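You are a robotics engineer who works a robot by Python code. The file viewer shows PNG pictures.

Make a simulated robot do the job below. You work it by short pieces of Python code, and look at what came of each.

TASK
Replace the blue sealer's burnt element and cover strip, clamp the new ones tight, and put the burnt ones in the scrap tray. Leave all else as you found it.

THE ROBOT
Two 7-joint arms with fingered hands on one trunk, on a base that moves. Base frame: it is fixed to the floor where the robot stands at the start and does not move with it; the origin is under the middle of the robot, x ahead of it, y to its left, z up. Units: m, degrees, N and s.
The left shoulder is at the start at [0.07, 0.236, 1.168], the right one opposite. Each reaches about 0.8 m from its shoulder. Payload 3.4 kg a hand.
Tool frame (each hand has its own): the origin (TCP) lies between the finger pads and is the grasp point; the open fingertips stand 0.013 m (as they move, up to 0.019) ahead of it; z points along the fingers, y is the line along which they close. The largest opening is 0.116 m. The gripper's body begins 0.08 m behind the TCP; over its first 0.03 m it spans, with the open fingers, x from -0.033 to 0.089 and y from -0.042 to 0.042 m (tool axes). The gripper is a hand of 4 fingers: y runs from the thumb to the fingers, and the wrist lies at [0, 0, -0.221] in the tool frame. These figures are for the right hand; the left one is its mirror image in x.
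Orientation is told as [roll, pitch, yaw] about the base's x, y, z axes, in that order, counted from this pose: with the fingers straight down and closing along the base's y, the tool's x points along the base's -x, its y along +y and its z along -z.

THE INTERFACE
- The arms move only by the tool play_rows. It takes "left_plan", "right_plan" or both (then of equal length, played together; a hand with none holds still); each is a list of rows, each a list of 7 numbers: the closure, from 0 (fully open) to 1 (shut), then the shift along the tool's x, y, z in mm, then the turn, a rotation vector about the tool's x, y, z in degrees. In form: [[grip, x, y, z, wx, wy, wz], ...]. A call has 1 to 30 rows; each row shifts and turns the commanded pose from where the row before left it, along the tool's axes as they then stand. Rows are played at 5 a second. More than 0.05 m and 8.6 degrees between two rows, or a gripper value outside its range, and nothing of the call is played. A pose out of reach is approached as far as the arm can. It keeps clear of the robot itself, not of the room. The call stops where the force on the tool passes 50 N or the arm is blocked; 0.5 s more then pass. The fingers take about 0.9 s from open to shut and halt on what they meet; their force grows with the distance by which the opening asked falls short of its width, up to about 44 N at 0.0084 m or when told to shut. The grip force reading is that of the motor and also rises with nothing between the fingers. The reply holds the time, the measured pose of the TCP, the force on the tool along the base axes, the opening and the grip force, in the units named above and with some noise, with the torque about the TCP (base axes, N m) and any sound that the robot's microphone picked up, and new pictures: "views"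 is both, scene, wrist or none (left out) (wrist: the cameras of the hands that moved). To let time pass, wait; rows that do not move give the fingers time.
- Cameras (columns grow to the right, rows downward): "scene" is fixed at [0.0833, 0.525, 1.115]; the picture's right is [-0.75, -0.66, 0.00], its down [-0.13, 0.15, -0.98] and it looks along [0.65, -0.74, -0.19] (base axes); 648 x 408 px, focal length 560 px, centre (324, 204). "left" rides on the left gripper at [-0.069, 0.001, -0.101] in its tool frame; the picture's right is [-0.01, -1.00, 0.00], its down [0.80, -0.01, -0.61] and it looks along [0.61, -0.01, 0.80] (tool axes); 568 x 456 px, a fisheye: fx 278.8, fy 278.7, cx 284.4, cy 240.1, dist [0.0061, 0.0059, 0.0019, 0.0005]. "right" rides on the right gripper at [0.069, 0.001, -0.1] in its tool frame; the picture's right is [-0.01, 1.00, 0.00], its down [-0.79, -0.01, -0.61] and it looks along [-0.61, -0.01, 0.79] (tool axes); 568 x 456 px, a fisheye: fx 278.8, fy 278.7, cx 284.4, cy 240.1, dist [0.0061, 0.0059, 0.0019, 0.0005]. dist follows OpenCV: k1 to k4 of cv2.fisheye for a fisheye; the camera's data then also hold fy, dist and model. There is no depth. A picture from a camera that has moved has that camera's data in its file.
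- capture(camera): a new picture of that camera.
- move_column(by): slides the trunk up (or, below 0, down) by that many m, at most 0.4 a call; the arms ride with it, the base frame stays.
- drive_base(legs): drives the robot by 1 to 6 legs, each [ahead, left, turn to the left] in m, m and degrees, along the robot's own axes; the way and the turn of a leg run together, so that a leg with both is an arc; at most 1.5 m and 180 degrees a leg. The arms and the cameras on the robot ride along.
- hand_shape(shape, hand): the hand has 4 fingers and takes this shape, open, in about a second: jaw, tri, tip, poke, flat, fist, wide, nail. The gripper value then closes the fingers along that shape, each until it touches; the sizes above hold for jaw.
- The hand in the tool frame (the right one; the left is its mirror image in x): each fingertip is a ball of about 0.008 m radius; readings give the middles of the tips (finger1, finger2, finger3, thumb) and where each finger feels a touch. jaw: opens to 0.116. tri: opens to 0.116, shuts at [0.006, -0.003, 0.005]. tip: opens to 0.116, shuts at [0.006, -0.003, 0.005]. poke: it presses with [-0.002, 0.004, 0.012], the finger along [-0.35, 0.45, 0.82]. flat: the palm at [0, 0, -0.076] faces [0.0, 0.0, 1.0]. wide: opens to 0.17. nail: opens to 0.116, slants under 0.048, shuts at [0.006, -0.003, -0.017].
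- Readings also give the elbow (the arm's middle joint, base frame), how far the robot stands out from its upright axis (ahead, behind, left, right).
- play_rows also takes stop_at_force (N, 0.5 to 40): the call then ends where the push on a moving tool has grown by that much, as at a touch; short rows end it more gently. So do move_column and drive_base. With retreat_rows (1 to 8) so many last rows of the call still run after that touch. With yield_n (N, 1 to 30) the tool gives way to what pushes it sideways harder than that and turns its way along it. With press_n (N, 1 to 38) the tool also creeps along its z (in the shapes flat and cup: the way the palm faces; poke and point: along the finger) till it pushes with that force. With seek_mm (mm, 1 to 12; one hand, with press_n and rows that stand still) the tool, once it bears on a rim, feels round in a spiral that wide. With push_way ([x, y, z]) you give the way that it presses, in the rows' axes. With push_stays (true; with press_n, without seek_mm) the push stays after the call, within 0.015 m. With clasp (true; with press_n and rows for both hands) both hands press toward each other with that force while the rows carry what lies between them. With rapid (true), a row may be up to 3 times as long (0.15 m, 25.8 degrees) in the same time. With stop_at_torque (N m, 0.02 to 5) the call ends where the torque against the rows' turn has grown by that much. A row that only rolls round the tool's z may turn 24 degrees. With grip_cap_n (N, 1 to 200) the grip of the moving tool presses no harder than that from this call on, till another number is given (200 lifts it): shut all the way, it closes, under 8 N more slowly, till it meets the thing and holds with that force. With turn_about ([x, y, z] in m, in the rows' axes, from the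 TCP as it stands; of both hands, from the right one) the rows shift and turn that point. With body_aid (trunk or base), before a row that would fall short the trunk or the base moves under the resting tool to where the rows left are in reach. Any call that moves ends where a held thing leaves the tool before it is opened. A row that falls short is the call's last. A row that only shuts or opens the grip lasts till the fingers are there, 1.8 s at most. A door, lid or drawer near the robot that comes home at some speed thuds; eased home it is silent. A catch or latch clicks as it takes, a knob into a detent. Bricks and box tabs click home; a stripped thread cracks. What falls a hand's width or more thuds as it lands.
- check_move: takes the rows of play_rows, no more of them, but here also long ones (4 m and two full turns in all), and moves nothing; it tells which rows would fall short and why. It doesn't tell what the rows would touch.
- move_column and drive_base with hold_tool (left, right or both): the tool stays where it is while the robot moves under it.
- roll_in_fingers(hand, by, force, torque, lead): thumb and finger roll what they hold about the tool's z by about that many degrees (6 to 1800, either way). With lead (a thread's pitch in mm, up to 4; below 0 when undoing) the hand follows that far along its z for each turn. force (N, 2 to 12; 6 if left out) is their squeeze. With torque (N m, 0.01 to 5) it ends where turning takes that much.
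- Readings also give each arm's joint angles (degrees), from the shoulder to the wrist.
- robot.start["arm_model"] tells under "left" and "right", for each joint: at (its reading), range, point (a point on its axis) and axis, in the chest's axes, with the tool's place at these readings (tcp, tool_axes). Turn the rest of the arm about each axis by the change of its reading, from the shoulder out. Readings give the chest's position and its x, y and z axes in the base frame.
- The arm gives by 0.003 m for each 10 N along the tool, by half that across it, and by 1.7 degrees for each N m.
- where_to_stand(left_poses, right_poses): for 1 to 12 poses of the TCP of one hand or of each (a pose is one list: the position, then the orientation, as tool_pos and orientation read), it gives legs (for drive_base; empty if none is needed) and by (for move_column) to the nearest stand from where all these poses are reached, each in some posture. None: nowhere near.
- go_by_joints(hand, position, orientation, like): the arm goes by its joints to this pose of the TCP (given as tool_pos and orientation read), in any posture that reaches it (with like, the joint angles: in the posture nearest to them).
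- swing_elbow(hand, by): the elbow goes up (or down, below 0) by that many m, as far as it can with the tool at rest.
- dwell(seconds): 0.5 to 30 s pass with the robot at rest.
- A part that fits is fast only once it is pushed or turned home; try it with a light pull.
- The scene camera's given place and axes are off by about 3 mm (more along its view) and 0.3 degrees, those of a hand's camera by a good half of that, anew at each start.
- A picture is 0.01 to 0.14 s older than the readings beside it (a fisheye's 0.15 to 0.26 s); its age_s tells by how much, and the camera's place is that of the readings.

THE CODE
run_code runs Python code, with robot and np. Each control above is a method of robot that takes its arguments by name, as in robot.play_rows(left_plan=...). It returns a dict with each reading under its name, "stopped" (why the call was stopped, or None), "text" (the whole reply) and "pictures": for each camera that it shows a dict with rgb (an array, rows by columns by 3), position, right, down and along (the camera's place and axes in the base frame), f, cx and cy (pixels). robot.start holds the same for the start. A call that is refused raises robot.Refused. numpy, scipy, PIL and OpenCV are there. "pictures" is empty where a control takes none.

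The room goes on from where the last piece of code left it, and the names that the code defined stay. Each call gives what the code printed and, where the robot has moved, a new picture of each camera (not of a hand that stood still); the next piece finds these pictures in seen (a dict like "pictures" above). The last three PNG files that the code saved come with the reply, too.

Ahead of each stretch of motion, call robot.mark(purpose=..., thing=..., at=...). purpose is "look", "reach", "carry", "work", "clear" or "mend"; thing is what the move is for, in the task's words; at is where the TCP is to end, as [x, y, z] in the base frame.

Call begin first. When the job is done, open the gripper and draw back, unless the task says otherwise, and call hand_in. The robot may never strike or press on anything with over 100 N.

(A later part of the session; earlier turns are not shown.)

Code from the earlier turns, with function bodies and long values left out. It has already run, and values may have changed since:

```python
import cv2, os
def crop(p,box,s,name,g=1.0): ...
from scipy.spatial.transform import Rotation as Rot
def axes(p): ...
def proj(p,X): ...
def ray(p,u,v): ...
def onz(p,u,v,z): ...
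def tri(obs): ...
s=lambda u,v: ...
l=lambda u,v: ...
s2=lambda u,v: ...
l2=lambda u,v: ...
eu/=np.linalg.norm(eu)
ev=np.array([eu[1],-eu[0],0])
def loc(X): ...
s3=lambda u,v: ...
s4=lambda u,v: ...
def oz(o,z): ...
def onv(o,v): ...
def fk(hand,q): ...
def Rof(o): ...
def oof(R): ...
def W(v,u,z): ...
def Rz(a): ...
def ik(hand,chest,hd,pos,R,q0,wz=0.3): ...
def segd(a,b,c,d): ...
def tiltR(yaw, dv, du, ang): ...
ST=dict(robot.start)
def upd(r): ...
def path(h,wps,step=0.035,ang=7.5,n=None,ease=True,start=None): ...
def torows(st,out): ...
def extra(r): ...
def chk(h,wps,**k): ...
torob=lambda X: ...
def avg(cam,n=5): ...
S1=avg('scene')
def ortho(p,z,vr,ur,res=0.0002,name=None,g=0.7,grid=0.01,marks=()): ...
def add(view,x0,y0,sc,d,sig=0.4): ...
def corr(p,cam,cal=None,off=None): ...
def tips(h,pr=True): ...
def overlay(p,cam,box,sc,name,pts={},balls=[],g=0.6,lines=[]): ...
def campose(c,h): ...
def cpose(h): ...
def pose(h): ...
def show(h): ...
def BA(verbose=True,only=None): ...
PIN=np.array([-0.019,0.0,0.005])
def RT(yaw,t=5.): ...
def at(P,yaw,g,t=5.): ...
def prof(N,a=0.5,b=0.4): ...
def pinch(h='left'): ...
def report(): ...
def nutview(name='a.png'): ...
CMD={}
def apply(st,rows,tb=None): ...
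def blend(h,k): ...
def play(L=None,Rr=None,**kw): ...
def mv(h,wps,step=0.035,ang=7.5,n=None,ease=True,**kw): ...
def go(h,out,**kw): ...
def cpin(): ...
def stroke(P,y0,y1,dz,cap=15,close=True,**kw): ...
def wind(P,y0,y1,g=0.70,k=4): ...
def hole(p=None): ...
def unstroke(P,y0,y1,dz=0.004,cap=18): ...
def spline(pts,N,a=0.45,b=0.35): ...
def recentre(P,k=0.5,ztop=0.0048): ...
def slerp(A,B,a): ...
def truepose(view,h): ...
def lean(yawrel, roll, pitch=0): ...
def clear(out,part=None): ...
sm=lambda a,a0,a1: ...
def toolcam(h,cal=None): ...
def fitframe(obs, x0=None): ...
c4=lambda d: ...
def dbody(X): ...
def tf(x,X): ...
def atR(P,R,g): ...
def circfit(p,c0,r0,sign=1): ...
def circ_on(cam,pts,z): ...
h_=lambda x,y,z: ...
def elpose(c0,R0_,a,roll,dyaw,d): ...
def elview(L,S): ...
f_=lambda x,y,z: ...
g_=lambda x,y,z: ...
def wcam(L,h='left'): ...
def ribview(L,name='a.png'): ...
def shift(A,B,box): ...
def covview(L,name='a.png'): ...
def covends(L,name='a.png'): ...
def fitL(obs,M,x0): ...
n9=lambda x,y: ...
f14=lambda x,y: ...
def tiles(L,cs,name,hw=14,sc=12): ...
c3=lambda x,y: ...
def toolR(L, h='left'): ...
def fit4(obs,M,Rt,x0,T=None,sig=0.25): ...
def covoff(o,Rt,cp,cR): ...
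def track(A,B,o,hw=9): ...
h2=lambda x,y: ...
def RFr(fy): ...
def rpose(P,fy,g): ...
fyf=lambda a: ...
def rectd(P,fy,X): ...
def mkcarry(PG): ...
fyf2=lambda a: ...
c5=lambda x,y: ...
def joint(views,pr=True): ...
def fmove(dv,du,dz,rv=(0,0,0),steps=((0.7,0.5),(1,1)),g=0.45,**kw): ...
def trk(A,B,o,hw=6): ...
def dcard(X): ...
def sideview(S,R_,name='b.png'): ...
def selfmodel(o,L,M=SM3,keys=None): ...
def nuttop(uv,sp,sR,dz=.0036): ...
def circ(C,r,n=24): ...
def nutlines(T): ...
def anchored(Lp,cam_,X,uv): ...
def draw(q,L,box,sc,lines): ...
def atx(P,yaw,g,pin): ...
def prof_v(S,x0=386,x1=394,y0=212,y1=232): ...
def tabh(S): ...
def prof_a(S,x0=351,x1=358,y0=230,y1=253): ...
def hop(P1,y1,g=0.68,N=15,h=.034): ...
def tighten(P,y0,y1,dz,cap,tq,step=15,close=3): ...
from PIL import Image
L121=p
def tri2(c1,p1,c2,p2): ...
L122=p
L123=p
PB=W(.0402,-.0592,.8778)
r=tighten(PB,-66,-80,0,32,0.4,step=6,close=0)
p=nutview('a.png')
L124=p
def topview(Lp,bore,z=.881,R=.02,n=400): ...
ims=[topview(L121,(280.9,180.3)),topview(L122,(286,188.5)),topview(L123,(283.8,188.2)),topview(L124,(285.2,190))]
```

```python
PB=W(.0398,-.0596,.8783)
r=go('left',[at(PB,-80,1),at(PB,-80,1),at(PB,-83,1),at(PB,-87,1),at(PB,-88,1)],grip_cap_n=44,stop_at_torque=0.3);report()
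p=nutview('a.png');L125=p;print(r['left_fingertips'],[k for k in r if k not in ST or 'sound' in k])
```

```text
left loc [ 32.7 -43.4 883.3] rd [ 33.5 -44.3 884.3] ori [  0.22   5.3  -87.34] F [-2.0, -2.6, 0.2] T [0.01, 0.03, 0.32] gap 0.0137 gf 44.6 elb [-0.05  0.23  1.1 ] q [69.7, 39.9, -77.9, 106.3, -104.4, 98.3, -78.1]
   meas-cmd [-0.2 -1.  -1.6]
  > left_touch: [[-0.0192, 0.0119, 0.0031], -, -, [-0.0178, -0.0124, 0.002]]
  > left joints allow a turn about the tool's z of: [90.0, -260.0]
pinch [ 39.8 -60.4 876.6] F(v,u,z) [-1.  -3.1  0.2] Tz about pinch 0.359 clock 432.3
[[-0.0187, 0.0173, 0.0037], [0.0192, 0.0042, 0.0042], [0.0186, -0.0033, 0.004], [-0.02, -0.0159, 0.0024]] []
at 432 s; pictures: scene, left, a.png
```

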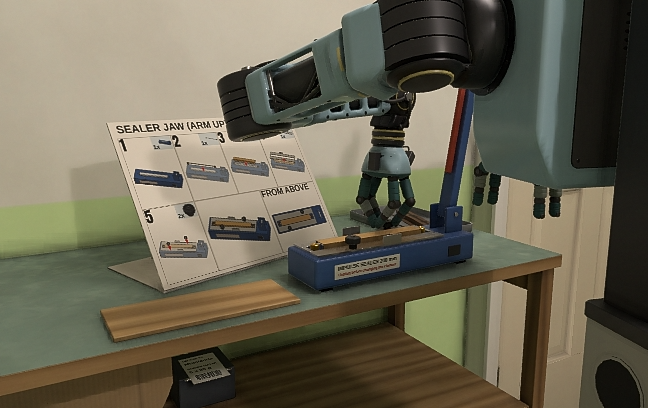

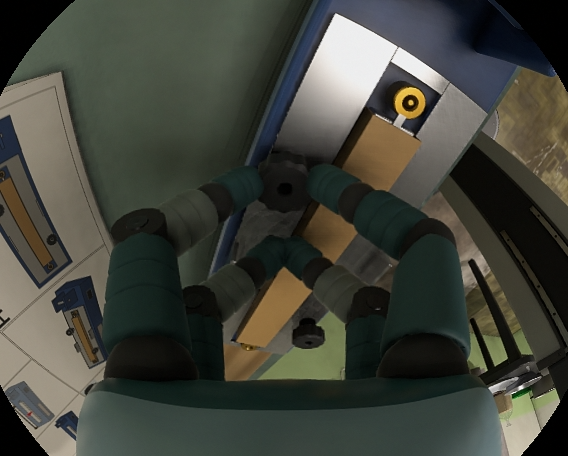

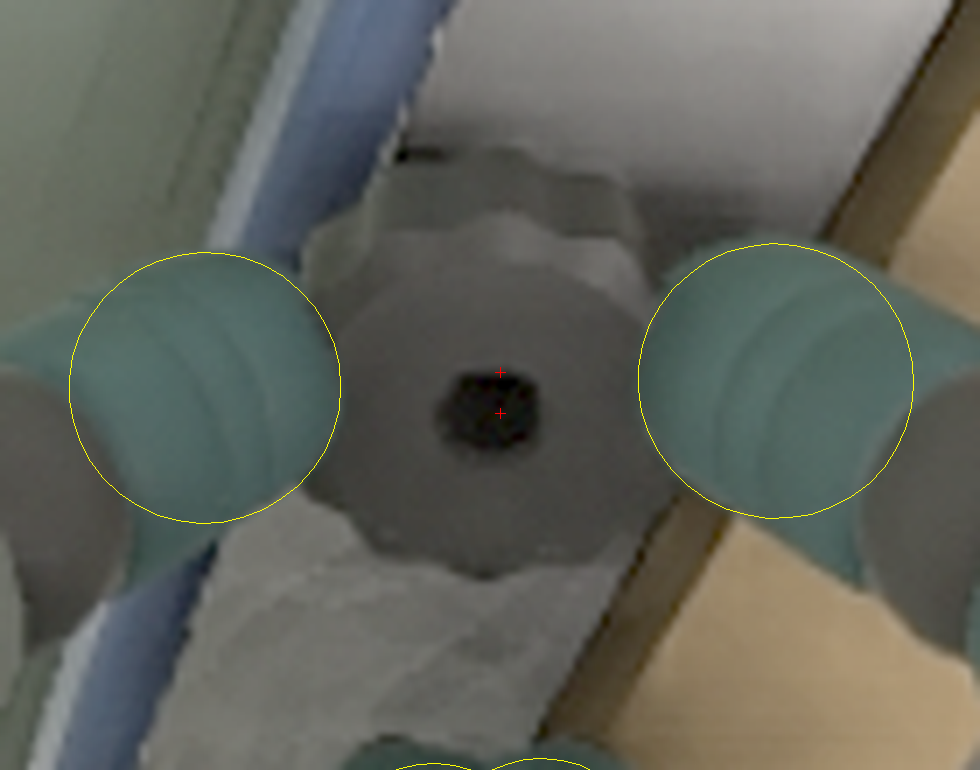

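```python
import linecache
ks=list(linecache.cache.keys());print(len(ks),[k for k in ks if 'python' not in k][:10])
n=0
for k in ks:
    if 'python3' in k: continue
    try: src=''.join(linecache.cache[k][2])
    except Exception as e: continue
    if ('roll_in_fingers' in src or 'stroke(' in src) and n<9 and 'linecache' not in src:
        print('-----',k);print(src[:1300]);n+=1
ims=[topview(L124,(285.2,190)),topview(L125,(285,189))]
Image.fromarray(np.hstack(ims)).resize((1200,600),Image.LANCZOS).save('a.png')
```

```text
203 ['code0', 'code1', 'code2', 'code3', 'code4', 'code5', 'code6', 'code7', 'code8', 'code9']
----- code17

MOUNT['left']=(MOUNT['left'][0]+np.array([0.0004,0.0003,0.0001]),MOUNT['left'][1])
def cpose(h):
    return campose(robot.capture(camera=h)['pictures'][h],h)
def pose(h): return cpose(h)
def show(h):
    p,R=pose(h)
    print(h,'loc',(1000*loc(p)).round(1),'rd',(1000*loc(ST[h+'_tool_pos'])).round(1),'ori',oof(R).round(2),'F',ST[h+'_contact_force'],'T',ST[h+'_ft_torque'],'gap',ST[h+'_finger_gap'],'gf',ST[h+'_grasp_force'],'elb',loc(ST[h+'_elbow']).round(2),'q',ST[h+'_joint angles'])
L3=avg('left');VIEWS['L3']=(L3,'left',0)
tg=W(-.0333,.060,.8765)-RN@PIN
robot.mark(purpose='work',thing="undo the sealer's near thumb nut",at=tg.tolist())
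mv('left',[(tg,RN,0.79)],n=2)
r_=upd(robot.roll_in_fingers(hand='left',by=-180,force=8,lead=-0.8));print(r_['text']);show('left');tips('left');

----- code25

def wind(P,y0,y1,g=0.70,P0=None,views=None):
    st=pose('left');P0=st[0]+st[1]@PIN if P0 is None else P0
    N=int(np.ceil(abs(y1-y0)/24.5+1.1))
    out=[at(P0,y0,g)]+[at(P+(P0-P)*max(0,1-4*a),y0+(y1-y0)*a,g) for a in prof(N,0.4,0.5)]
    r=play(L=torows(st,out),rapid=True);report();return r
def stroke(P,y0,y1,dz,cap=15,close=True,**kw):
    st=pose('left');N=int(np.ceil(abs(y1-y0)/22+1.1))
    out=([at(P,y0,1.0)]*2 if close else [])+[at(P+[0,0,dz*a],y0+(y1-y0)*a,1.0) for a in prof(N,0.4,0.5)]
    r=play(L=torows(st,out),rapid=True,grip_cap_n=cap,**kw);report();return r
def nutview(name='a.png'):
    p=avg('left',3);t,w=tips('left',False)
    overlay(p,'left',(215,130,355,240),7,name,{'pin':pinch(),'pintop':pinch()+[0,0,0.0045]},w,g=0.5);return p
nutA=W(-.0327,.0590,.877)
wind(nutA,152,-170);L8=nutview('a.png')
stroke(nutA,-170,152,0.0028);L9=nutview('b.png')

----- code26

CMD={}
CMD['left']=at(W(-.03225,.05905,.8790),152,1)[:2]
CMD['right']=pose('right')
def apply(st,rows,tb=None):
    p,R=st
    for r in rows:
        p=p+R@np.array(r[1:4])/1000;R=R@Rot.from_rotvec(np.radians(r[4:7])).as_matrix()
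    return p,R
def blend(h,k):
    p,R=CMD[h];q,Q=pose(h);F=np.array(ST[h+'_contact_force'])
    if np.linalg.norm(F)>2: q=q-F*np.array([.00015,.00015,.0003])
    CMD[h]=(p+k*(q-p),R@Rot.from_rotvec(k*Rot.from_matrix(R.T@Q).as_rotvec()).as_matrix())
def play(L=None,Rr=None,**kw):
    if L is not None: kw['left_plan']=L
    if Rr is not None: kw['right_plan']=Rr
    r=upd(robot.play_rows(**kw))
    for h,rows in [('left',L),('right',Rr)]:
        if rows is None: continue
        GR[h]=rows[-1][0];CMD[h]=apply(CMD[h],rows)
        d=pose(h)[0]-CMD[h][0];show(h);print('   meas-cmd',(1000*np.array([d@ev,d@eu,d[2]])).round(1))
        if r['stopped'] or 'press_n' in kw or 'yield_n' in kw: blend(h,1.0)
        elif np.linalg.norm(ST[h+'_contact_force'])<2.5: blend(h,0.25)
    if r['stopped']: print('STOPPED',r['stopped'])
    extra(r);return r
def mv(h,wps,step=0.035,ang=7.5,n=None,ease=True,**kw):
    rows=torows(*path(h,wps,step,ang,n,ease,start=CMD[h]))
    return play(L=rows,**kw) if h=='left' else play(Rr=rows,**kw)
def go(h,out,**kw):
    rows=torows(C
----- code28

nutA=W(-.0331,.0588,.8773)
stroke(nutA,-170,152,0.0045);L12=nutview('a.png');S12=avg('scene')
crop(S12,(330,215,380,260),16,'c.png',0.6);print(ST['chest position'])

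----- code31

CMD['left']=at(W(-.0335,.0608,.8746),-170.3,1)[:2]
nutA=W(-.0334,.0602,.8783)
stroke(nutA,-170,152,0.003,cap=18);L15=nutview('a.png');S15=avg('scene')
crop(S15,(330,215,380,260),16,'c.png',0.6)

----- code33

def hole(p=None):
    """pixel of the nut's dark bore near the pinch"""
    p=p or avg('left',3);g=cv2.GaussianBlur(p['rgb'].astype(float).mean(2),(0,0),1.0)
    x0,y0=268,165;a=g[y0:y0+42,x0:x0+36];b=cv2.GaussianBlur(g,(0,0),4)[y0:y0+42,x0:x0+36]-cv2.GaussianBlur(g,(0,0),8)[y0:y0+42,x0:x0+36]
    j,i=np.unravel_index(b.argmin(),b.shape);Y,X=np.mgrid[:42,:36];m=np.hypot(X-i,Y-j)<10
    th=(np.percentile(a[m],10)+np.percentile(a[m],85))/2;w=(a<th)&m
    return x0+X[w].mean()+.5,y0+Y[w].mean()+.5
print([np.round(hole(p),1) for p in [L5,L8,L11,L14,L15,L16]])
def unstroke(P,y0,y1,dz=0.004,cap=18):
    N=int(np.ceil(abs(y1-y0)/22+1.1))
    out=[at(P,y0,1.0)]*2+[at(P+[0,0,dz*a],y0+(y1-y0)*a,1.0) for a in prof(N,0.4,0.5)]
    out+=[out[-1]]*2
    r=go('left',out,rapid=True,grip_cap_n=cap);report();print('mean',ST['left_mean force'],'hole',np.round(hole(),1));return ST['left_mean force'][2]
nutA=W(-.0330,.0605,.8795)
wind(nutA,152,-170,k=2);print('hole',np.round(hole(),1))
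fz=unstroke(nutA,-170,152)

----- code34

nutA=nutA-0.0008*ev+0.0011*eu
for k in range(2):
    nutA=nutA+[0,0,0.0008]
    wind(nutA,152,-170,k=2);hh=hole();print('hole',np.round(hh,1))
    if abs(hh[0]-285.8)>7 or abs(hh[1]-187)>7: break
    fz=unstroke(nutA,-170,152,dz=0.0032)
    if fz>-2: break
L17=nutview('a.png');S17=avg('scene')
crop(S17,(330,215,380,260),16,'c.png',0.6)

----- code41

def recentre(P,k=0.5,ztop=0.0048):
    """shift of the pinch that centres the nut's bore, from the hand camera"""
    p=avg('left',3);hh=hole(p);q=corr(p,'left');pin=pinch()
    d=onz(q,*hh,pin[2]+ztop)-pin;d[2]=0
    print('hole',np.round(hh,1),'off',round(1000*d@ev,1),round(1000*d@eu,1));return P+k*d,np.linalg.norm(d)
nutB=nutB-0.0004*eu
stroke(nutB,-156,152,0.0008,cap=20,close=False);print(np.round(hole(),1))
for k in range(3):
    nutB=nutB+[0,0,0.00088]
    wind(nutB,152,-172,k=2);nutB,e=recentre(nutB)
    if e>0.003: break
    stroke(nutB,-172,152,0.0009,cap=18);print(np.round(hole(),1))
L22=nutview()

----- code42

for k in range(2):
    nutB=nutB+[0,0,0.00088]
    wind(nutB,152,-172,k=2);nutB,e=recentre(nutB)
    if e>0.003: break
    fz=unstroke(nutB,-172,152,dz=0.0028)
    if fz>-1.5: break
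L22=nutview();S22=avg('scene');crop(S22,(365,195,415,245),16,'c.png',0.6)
at 432 s; pictures: a.png
```

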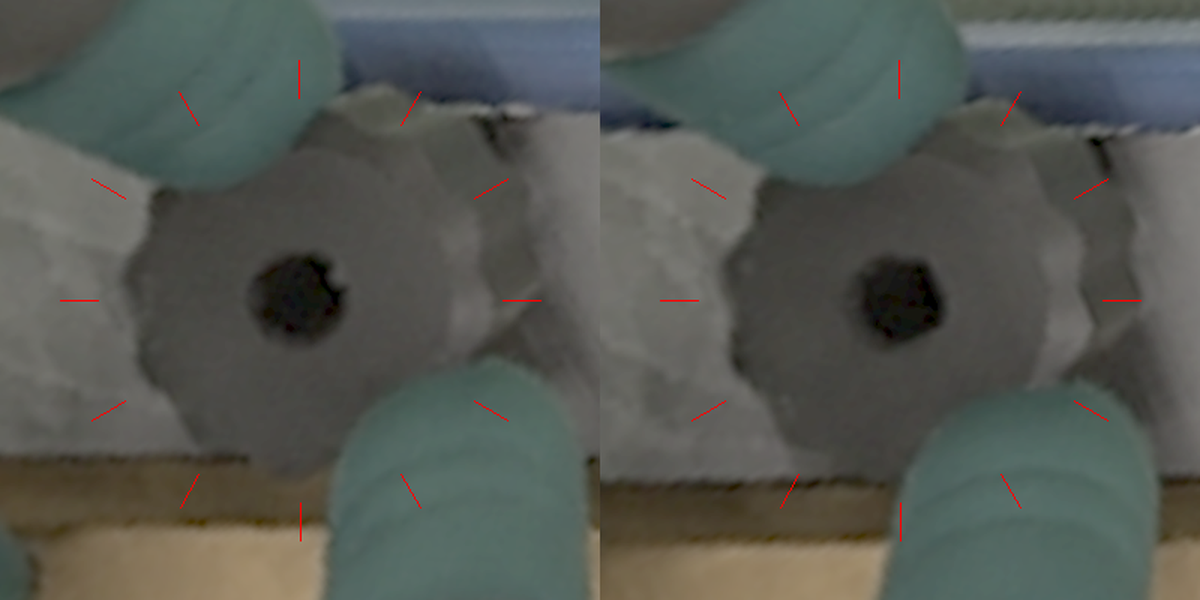

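```python
crop(L125,(285,310,335,360),14,'a.png',0.5);crop(L124,(258,312,308,362),14,'b.png',0.5)
for Lp in (L124,L125):
    q=corr(Lp,'left');print([np.round(proj(q,W(v,u,.881)),1) for v,u in [(-.033,.0603),(-.031,.0603),(-.029,.0603)]])
```

```text
[array([[286.5, 348.6]]), array([[284.3, 348.1]]), array([[282. , 347.5]])]
[array([[311.5, 346.6]]), array([[309.2, 346.2]]), array([[306.9, 345.9]])]
at 432 s; pictures: a.png, b.png
```

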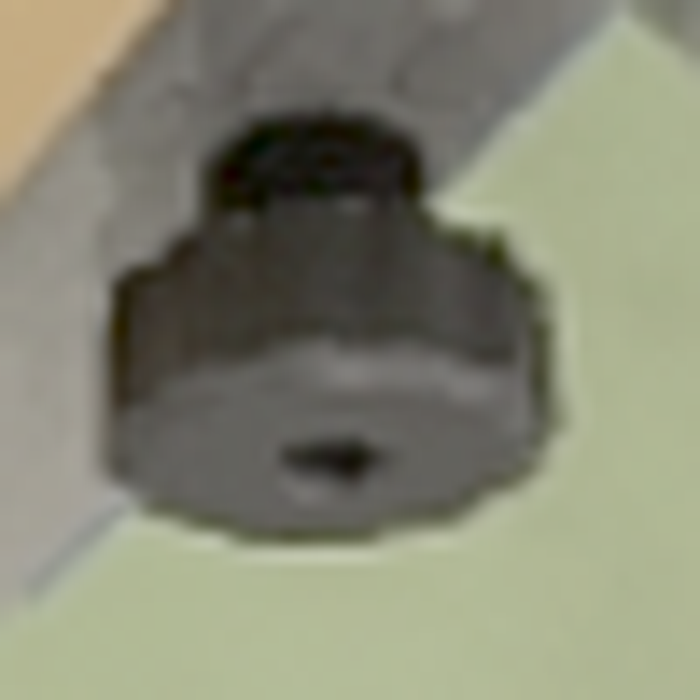

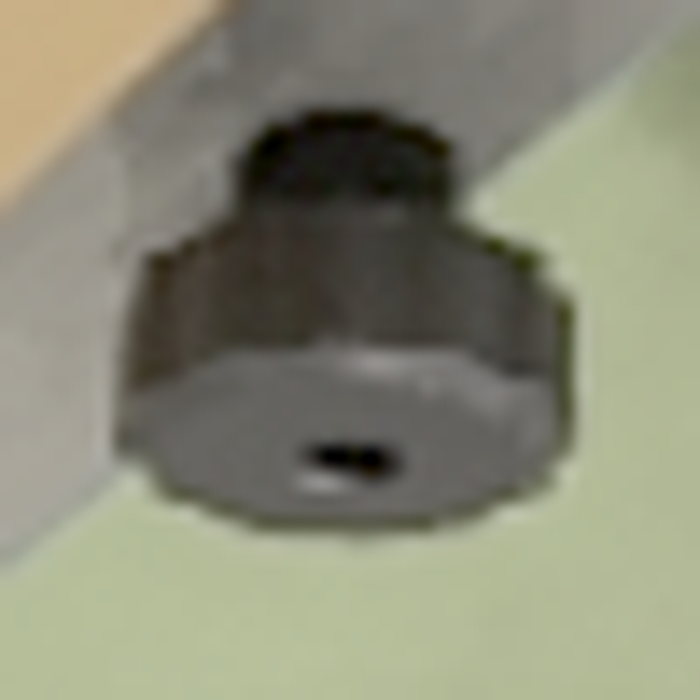

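```python
PA=W(-.0310,.0610,.8783)
robot.mark(purpose='reach',thing='near thumb nut',at=list(map(float,at(PA,10,.68)[0])))
out=hop(PA,10)
out[0]=(out[0][0],out[0][1],0.71);out[1]=(out[1][0],out[1][1],0.71)
print([ (1000*loc(o[0]+o[1]@PIN)).round(0).tolist()+[round(oof(o[1])[2])] for o in out])
r=go('left',out,rapid=True);report()
p=nutview('a.png');L126=p
```

```text
[[40.0, -60.0, 878.0, -88], [40.0, -60.0, 884.0, -85], [39.0, -59.0, 892.0, -78], [36.0, -53.0, 901.0, -71], [29.0, -42.0, 906.0, -64], [21.0, -27.0, 909.0, -57], [11.0, -10.0, 910.0, -50], [1.0, 7.0, 910.0, -43], [-9.0, 24.0, 909.0, -35], [-17.0, 37.0, 907.0, -28], [-24.0, 49.0, 904.0, -21], [-29.0, 57.0, 898.0, -14], [-30.0, 60.0, 892.0, -7], [-31.0, 61.0, 886.0, 0], [-31.0, 61.0, 881.0, 7], [-31.0, 61.0, 878.0, 10]]
left loc [-47.   52.  884.7] rd [-46.3  51.8 885. ] ori [-0.    5.16  9.82] F [0.1, 0.4, -0.4] T [0.0, -0.02, -0.02] gap 0.0357 gf 0.0 elb [-0.13  0.35  1.11] q [56.5, 69.7, -68.5, 133.8, -100.3, 88.8, 16.4]
   meas-cmd [ 0.1  0.2 -0.3]
  > left joints allow a turn about the tool's z of: [190.0, -150.0]
pinch [-30.9  61.1 878. ] F(v,u,z) [-0.   0.4 -0.4] Tz about pinch -0.027 clock 436.7
at 437 s; pictures: scene, left, a.png
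```

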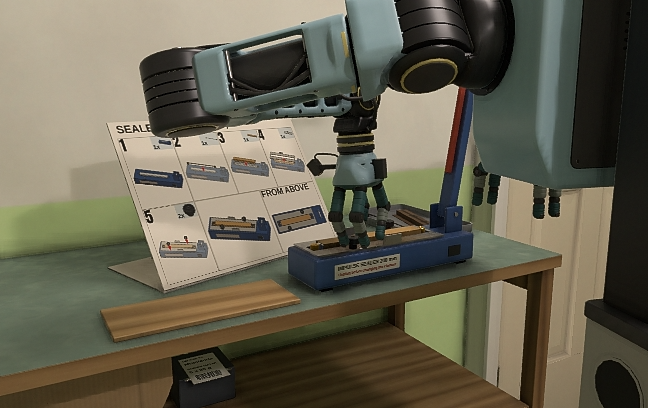

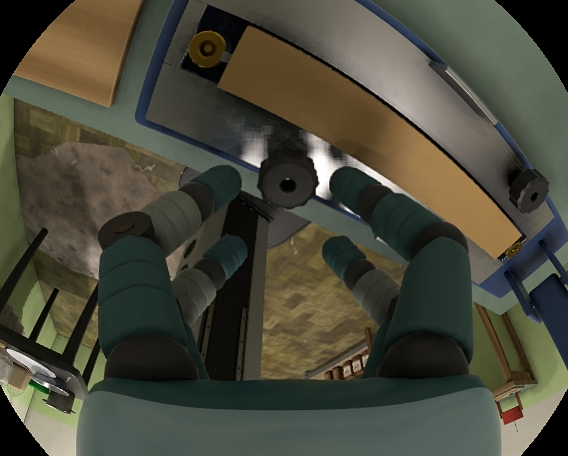

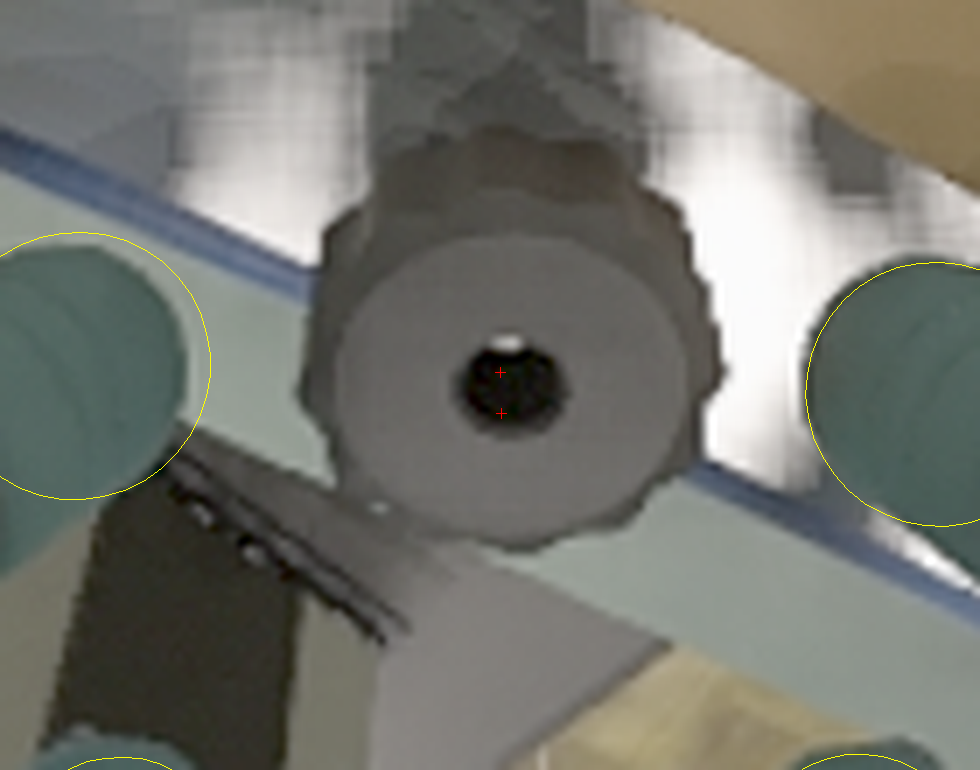

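```python
q2=wcam(L126);d=onz(q2,288,185.1,.881)-onz(q2,285.8,188,.881);print(1000*d@ev,1000*d@eu)
PA=pinch()+d;PA[2]=.8778;print((1000*loc(PA)).round(1))
robot.mark(purpose='work',thing='near thumb nut',at=list(map(float,at(PA,-27,1)[0])))
out=[at(PA,3,.69),at(PA,-3,.72),at(PA,-3,1),at(PA,-3,1)]+[at(PA,y,1) for y in (-7,-13,-19,-24,-27)]
r=go('left',out,grip_cap_n=44,stop_at_torque=0.3);report()
p=nutview('a.png');L127=p;print(r['left_fingertips'])
```

```text
1.6286185550242447 -0.07023024053596119
[-29.3  61.  877.8]
left loc [-44.9  61.8 884.2] rd [-45.   62.4 883.7] ori [  0.43   5.13 -27.2 ] F [-0.6, -2.0, 0.6] T [0.03, 0.03, 0.14] gap 0.0137 gf 43.6 elb [-0.12  0.34  1.11] q [57.3, 69.0, -69.5, 132.9, -100.8, 92.1, -20.4]
   meas-cmd [ 2.7 -1.6 -0.2]
  > left_touch: [[-0.0184, 0.0113, 0.0034], -, -, [-0.0194, -0.0128, 0.0029]]
  > left joints allow a turn about the tool's z of: [150.0, -190.0]
pinch [-26.6  59.4 877.5] F(v,u,z) [ 0.1 -2.1  0.6] Tz about pinch 0.178 clock 439.9
[[-0.0188, 0.0151, 0.0044], [0.0198, 0.0043, 0.0041], [0.0191, -0.0051, 0.0046], [-0.0187, -0.0171, 0.0028]]
at 440 s; pictures: scene, left, a.png
```

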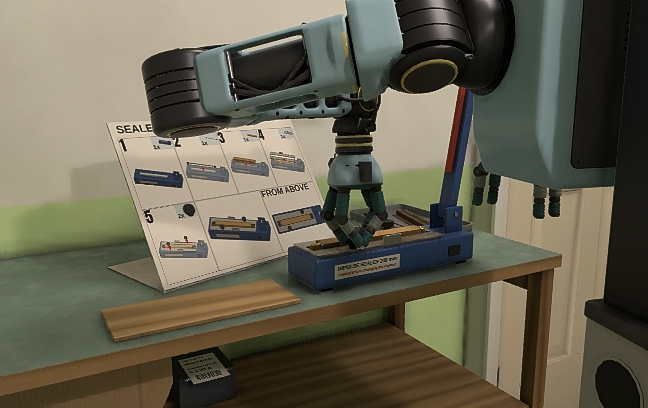

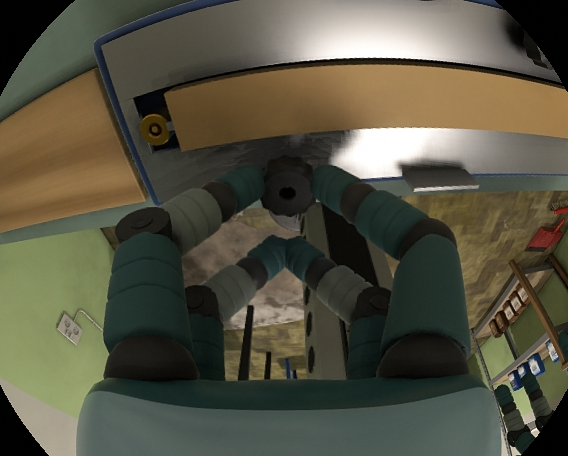

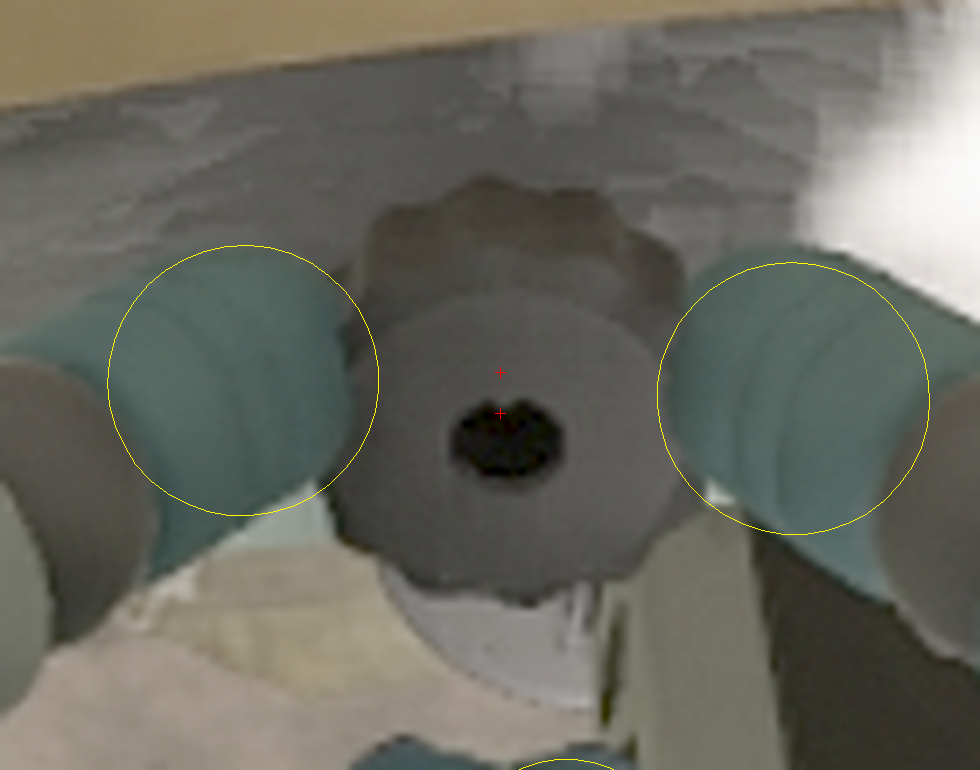

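```python
def twist(bore,Lp,angs,cap=44,tq=0.3,dz=0):
    p,R=pose('left');X=onz(wcam(Lp),*bore,.881)-(onz(wcam(Lp),285.8,188,.881)-pinch())*[1,1,0]
    print('nut',(1000*loc(X)).round(1))
    c=CMD['left'][0]+(X-p);p0,R0=CMD['left']
    out=[]
    for a in angs:
        Q=Rot.from_euler('z',-a,degrees=True).as_matrix();out.append((c+Q@(p0-c)+[0,0,dz],Q@R0,1.0))
    r=go('left',out,grip_cap_n=cap,stop_at_torque=tq);report();return r
r=twist((287.4,193.1),L127,(3,8,12,14),tq=0.25)
p=nutview('a.png');L128=p;print(r['left_fingertips'])
ims=[topview(L126,(288,185.1)),topview(L127,(287.4,193.1)),topview(L128,hole(L128))];print(hole(L128))
Image.fromarray(np.hstack(ims)).resize((1500,500),Image.LANCZOS).save('b.png')
```

```text
nut [-29.1  59.1 881. ]
left loc [-45.2  65.9 882.9] rd [-44.4  65.5 882.9] ori [  0.37   4.91 -40.86] F [0.3, -3.8, 0.7] T [0.01, -0.06, 0.17] gap 0.0138 gf 44.1 elb [-0.12  0.35  1.11] q [57.5, 69.0, -70.0, 133.2, -101.6, 92.9, -33.8]
   meas-cmd [ 0.7 -0.9 -1.4]
  > left_touch: [[-0.019, 0.0114, 0.0041], -, -, [-0.0192, -0.0134, 0.0021]]
  > left joints allow a turn about the tool's z of: [130.0, -200.0]
pinch [-27.9  59.3 876.3] F(v,u,z) [ 1.6 -3.5  0.7] Tz about pinch 0.220 clock 441.2
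[[-0.0191, 0.016, 0.0044], [0.0198, 0.0043, 0.0041], [0.0191, -0.0051, 0.0046], [-0.0187, -0.0171, 0.0028]]
(np.float64(270.19642857142856), np.float64(200.85714285714286))
at 441 s; pictures: scene, left, a.png, b.png
```

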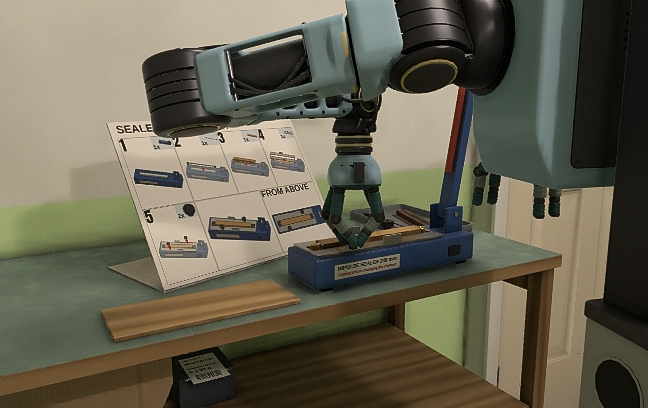

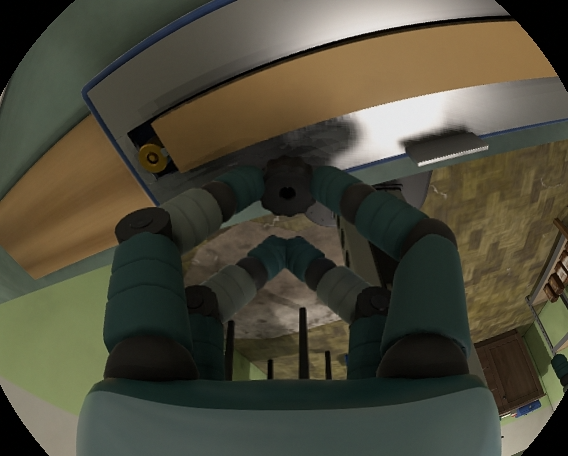

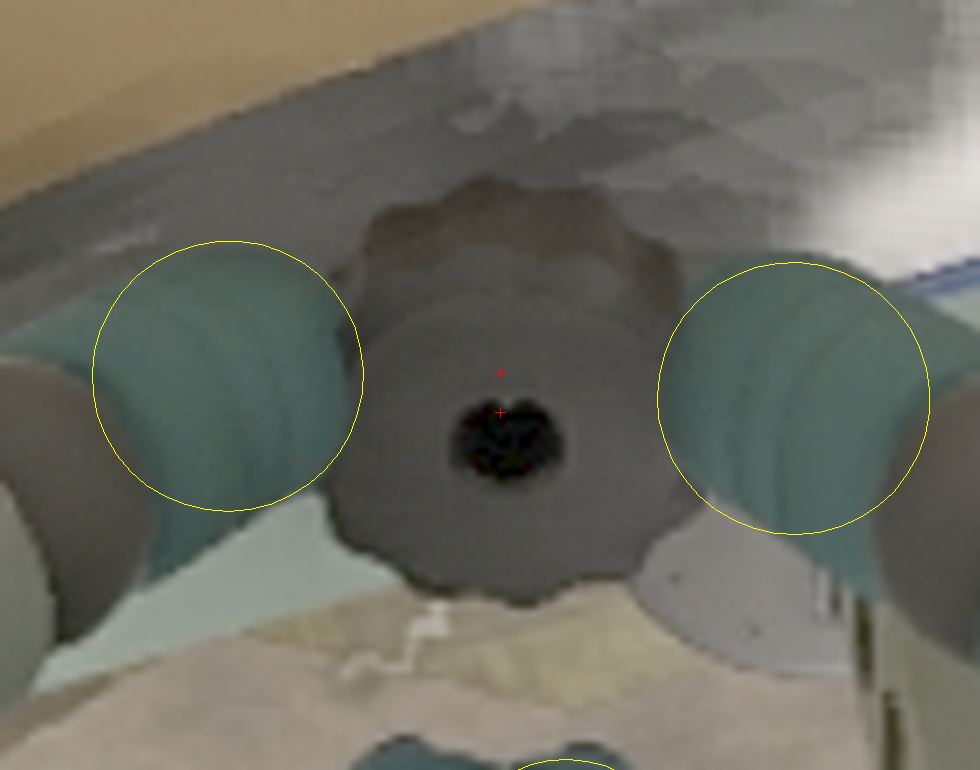

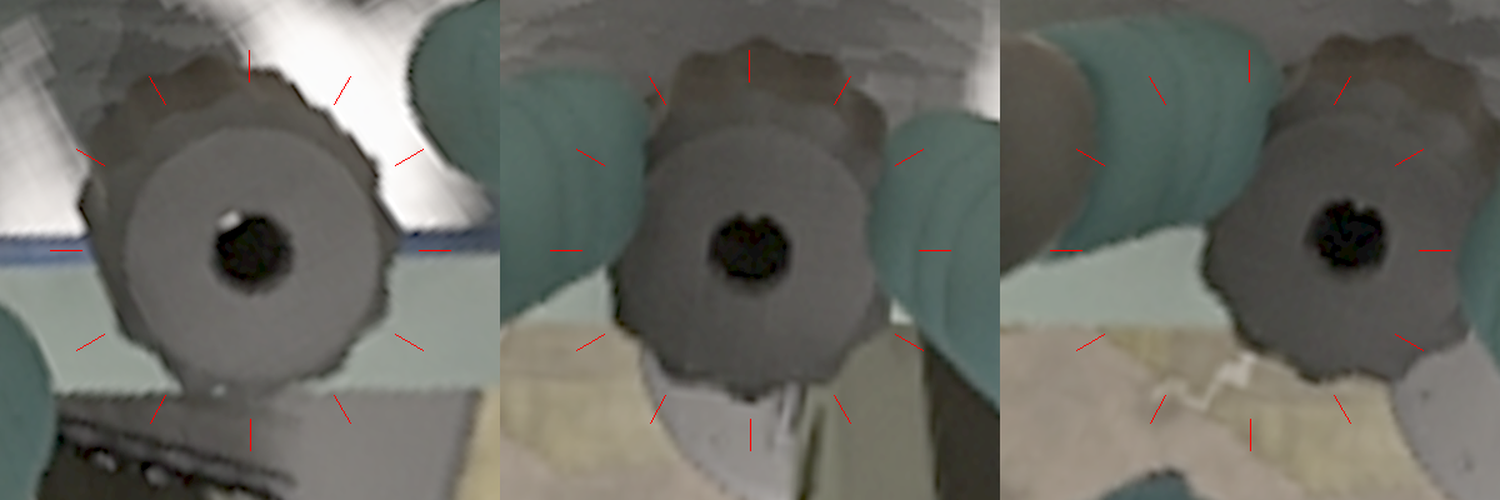

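```python
r=twist((287.4,193.1),L128,(4,11,18,25,31,35),tq=0.18,dz=0.0004)
p=nutview('a.png');L129=p;print(r['left_fingertips'])
```

```text
nut [-30.4  59.5 881. ]
left loc [-39.   72.5 882.7] rd [-38.9  73.  884.6] ori [  0.55   5.07 -75.82] F [-3.3, -4.1, 0.2] T [0.09, 0.02, 0.2] gap 0.0138 gf 44.1 elb [-0.12  0.35  1.12] q [61.1, 69.2, -73.6, 133.5, -103.3, 93.7, -68.1]
   meas-cmd [ 0.5 -1.6 -2. ]
  > left_touch: [[-0.019, 0.0107, 0.0043], -, -, [-0.0189, -0.0128, 0.0027]]
  > left joints allow a turn about the tool's z of: [100.0, -240.0]
pinch [-28.6  57.2 876.1] F(v,u,z) [-1.7 -5.   0.2] Tz about pinch 0.278 clock 443.0
[[-0.0191, 0.016, 0.0044], [0.0198, 0.0043, 0.0041], [0.0191, -0.0051, 0.0046], [-0.0187, -0.0171, 0.0028]]
at 443 s; pictures: scene, left, a.png
```

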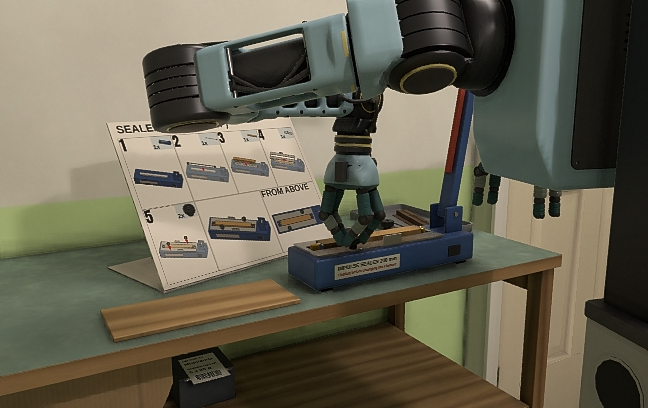

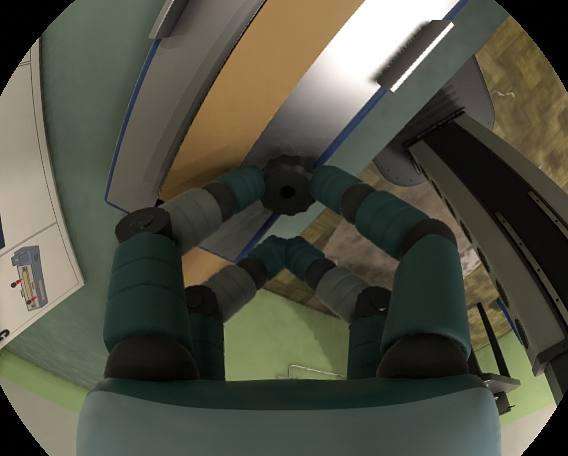

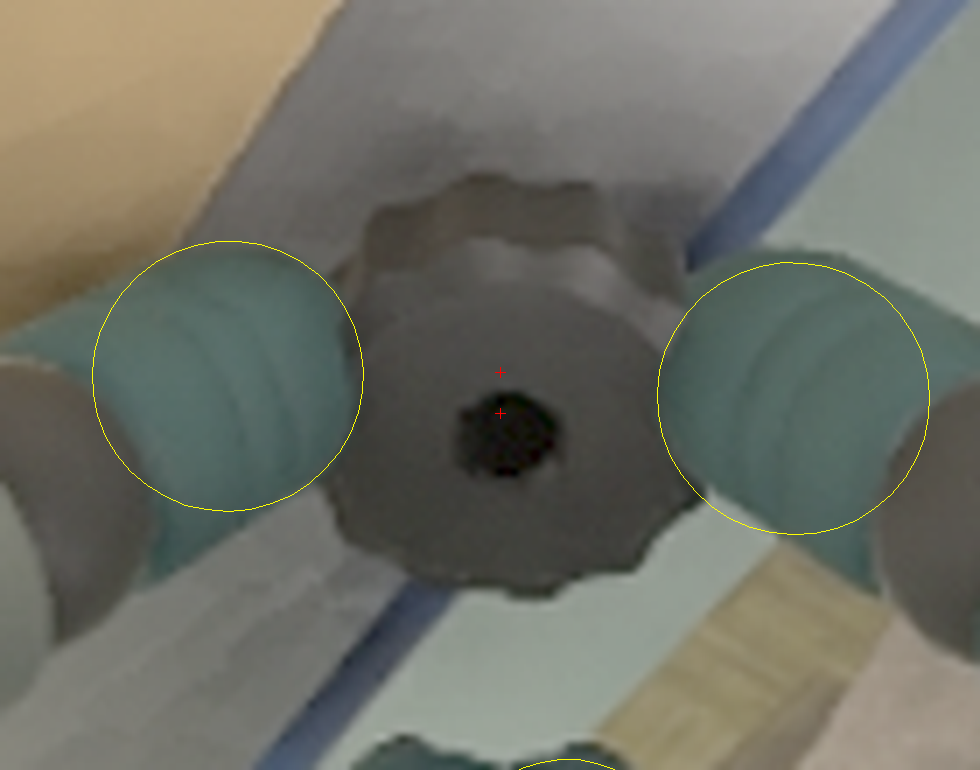

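```python
def twist(bore,Lp,angs,cap=44,tq=0.3,sh=np.zeros(3)):
    p,R=pose('left');X=onz(wcam(Lp),*bore,.881)-(onz(wcam(Lp),285.8,188,.881)-pinch())*[1,1,0]
    print('nut',(1000*loc(X)).round(1))
    c=CMD['left'][0]+(X-p);p0,R0=CMD['left']
    out=[]
    for a in angs:
        Q=Rot.from_euler('z',-a,degrees=True).as_matrix();out.append((c+Q@(p0-c)+sh,Q@R0,1.0))
    r=go('left',out,grip_cap_n=cap,stop_at_torque=tq);report();return r
r=twist((287.5,192.3),L129,(4,11,18,24,28),tq=0.17,sh=-0.0003*ev-0.0008*eu)
p=nutview('a.png');L130=p;print(r['left_fingertips'])
Ts=[]
for i in range(6):
    rr=robot.capture(camera='left')
    if 'left_ft_torque' in rr:
        pp,RR=pose('left');F=np.array(rr['left_contact_force']);Ts.append((np.array(rr['left_ft_torque'])+np.cross(-RR@PIN,F))[2])
print(np.round(Ts,3))
```

```text
nut [-30.3  58.5 881. ]
left loc [-32.9  75.8 883.9] rd [-31.6  75.5 883.6] ori [   0.2     5.05 -103.38] F [-5.0, -1.8, -1.1] T [0.04, -0.06, 0.29] gap 0.0137 gf 44.1 elb [-0.12  0.35  1.12] q [61.8, 69.1, -74.3, 133.4, -105.2, 93.8, -95.6]
   meas-cmd [-0.7  0.  -0.8]
  > left_touch: [[-0.0193, 0.0121, 0.0044], -, -, [-0.0184, -0.0122, 0.0027]]
  > left joints allow a turn about the tool's z of: [70.0, -270.0]
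pinch [-30.8  57.4 877.3] F(v,u,z) [-4.1 -3.4 -1.1] Tz about pinch 0.372 clock 444.5
[[-0.0187, 0.0152, 0.0046], [0.0198, 0.0043, 0.0041], [0.0191, -0.0051, 0.0046], [-0.0187, -0.0171, 0.0028]]
[]
at 445 s; pictures: scene, left, a.png
```

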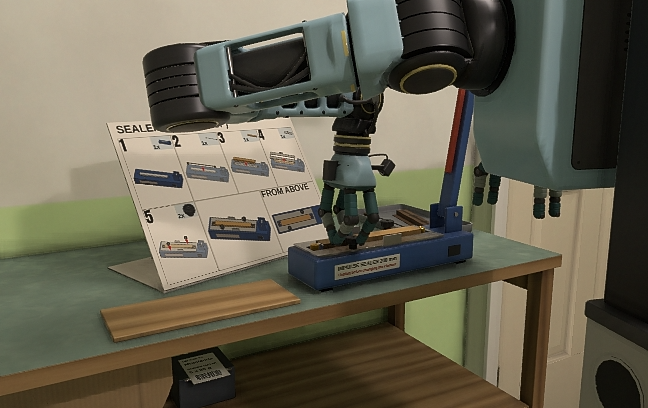

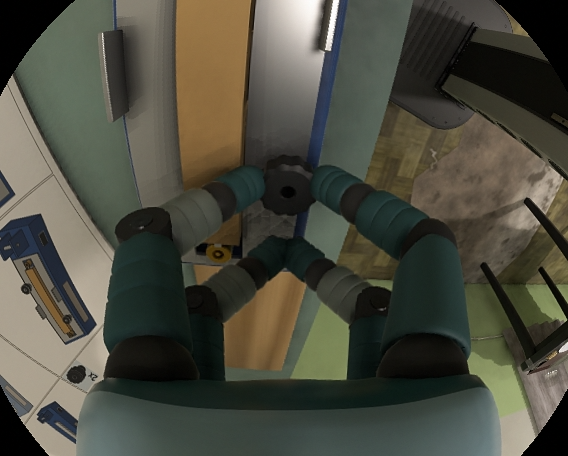

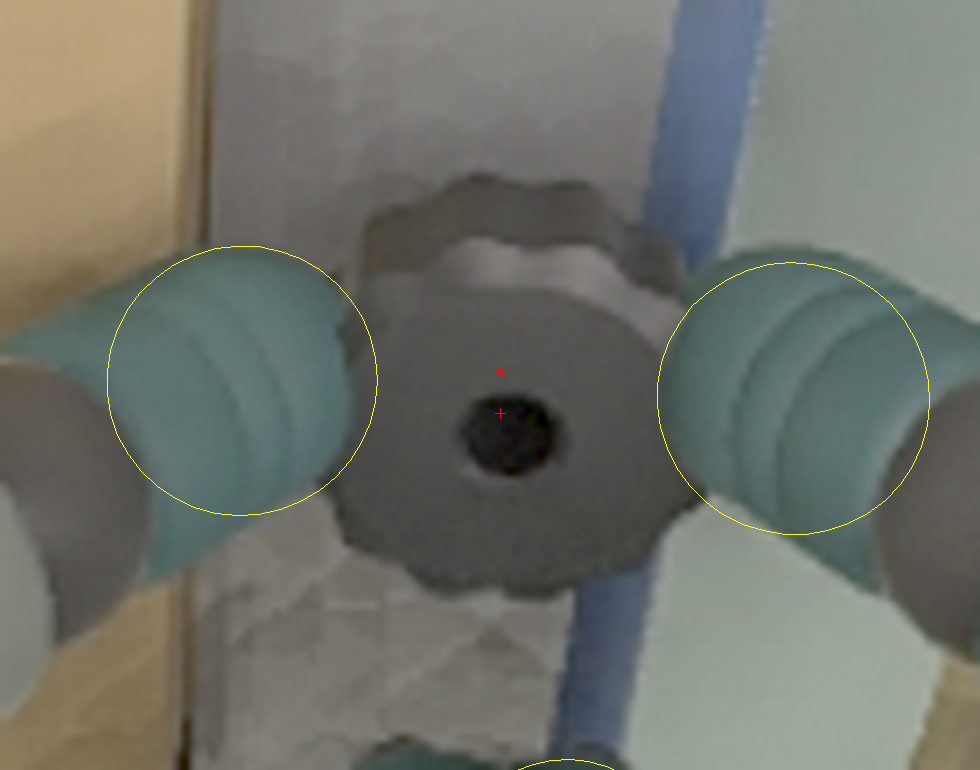

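```python
P0_=cpin();y0=oof(CMD['left'][1])[2];PE=W(-.06,.17,.985)
robot.mark(purpose='clear',thing='near thumb nut',at=list(map(float,at(PE,-70,0)[0])))
pp,f=spline([P0_,P0_+[0,0,.04],P0_+[0,0,.085]+0.02*eu,PE],8,0.4,0.4)
gs=[.70,.62,.45,.25,.1,0,0,0]
out=[(CMD['left'][0],CMD['left'][1],0.71)]+[at(q,y0+(-70-y0)*max(0,(a-.15)/.85),g) for q,a,g in zip(pp,f,gs)]
print([ (1000*loc(o[0]+o[1]@PIN)).round(0).tolist()+[round(oof(o[1])[2])] for o in out])
rows=torows(CMD['left'],out);print(np.round(rows,1))
c=robot.check_move(left_plan=rows);print(c['text'][:300])
```

```text
[[-30.0, 57.0, 878.0, -104], [-30.0, 58.0, 888.0, -104], [-31.0, 63.0, 913.0, -102], [-33.0, 76.0, 935.0, -96], [-38.0, 94.0, 952.0, -90], [-43.0, 115.0, 965.0, -84], [-50.0, 137.0, 975.0, -78], [-57.0, 161.0, 983.0, -72], [-60.0, 170.0, 985.0, -70]]
[[  0.7   0.    0.    0.    0.    0.    0. ]
 [  0.7   1.3   0.1 -10.1   0.1  -0.   -0. ]
 [  0.6   7.8  -0.8 -24.1   0.2   0.   -2.2]
 [  0.4  14.5  -2.5 -20.7   0.5   0.   -5.9]
 [  0.2  19.7  -1.7 -15.8   0.5   0.   -5.9]
 [  0.1  22.6  -0.1 -11.3   0.5   0.   -5.9]
 [  0.   23.8   1.9  -7.8   0.5   0.   -5.9]
 [  0.   24.    4.2  -5.2   0.5   0.   -5.9]
 [  0.    9.5   2.6  -1.6   0.2  -0.   -2.3]]
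every row is in reach
left fingertips at the last pose, as now bent (base frame): [[0.655, -0.055, 0.986], [0.631, -0.024, 0.989], [0.623, -0.027, 0.989], [0.625, -0.066, 0.987]]
at 445 s; pictures: scene
```

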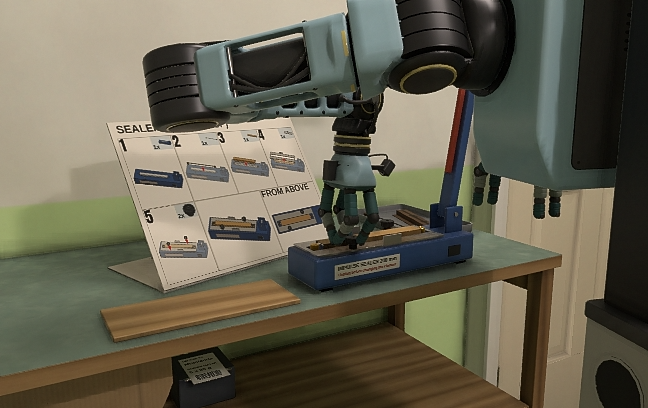

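```python
out[0]=(out[0][0],out[0][1],0.725)
r=go('left',out);report()
L131=avg('left',5);S131=avg('scene',8)
crop(S131,(275,190,485,300),6,'b.png',0.7);a=crop(S131,(275,190,485,300),6,'b.png',0.7);b=crop(S1,(275,190,485,300),6,'c.png',0.7)
Image.fromarray(np.vstack([np.array(a),np.array(b)])).save('b.png')
crop(L131,(0,0,568,456),2.2,'a.png',0.7)
print(prof_v(S131),prof_v(S1),prof_a(S131),prof_a(S1),sep='\n')
```

```text
left loc [-73.3 186.5 990.7] rd [-71.2 184.8 989.2] ori [  0.31   4.72 -70.05] F [0.3, 0.5, 1.3] T [0.02, -0.02, -0.01] gap 0.116 gf 0.1 elb [-0.25  0.41  1.2 ] q [70.2, 102.9, -61.1, 143.6, -79.5, 96.7, -83.2]
   meas-cmd [-1.4  2.3 -1. ]
  > left joints allow a turn about the tool's z of: [90.0, -250.0]
pinch [-61.4 172.3 984.1] F(v,u,z) [0.1 0.6 1.3] Tz about pinch -0.018 clock 447.9
[ 85.  88.  90.  80.  92.  96. 104.  76.  50.  59.  24.  15.  20.  19.  26.  26.  40. 121. 136. 128.]
[ 84.  87.  90.  92.  92.  97. 105.  76.  47.  64.  45.  13.  18.  18.  17.  25.   9.  36.  76.  39.]
[ 52.  50.  47.  37.  93. 110.  44.  59.  65.  33.  17.  20.  19.  17.  33.  17.  18.  17.  17.  44.  59.  45.  38.]
[51. 51. 49. 46. 47. 62. 61. 49. 64. 39. 18. 21. 21. 20. 25. 15.  5.  6.  5. 25. 60. 53. 39.]
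at 448 s; pictures: scene, left, c.png, b.png, a.png
```

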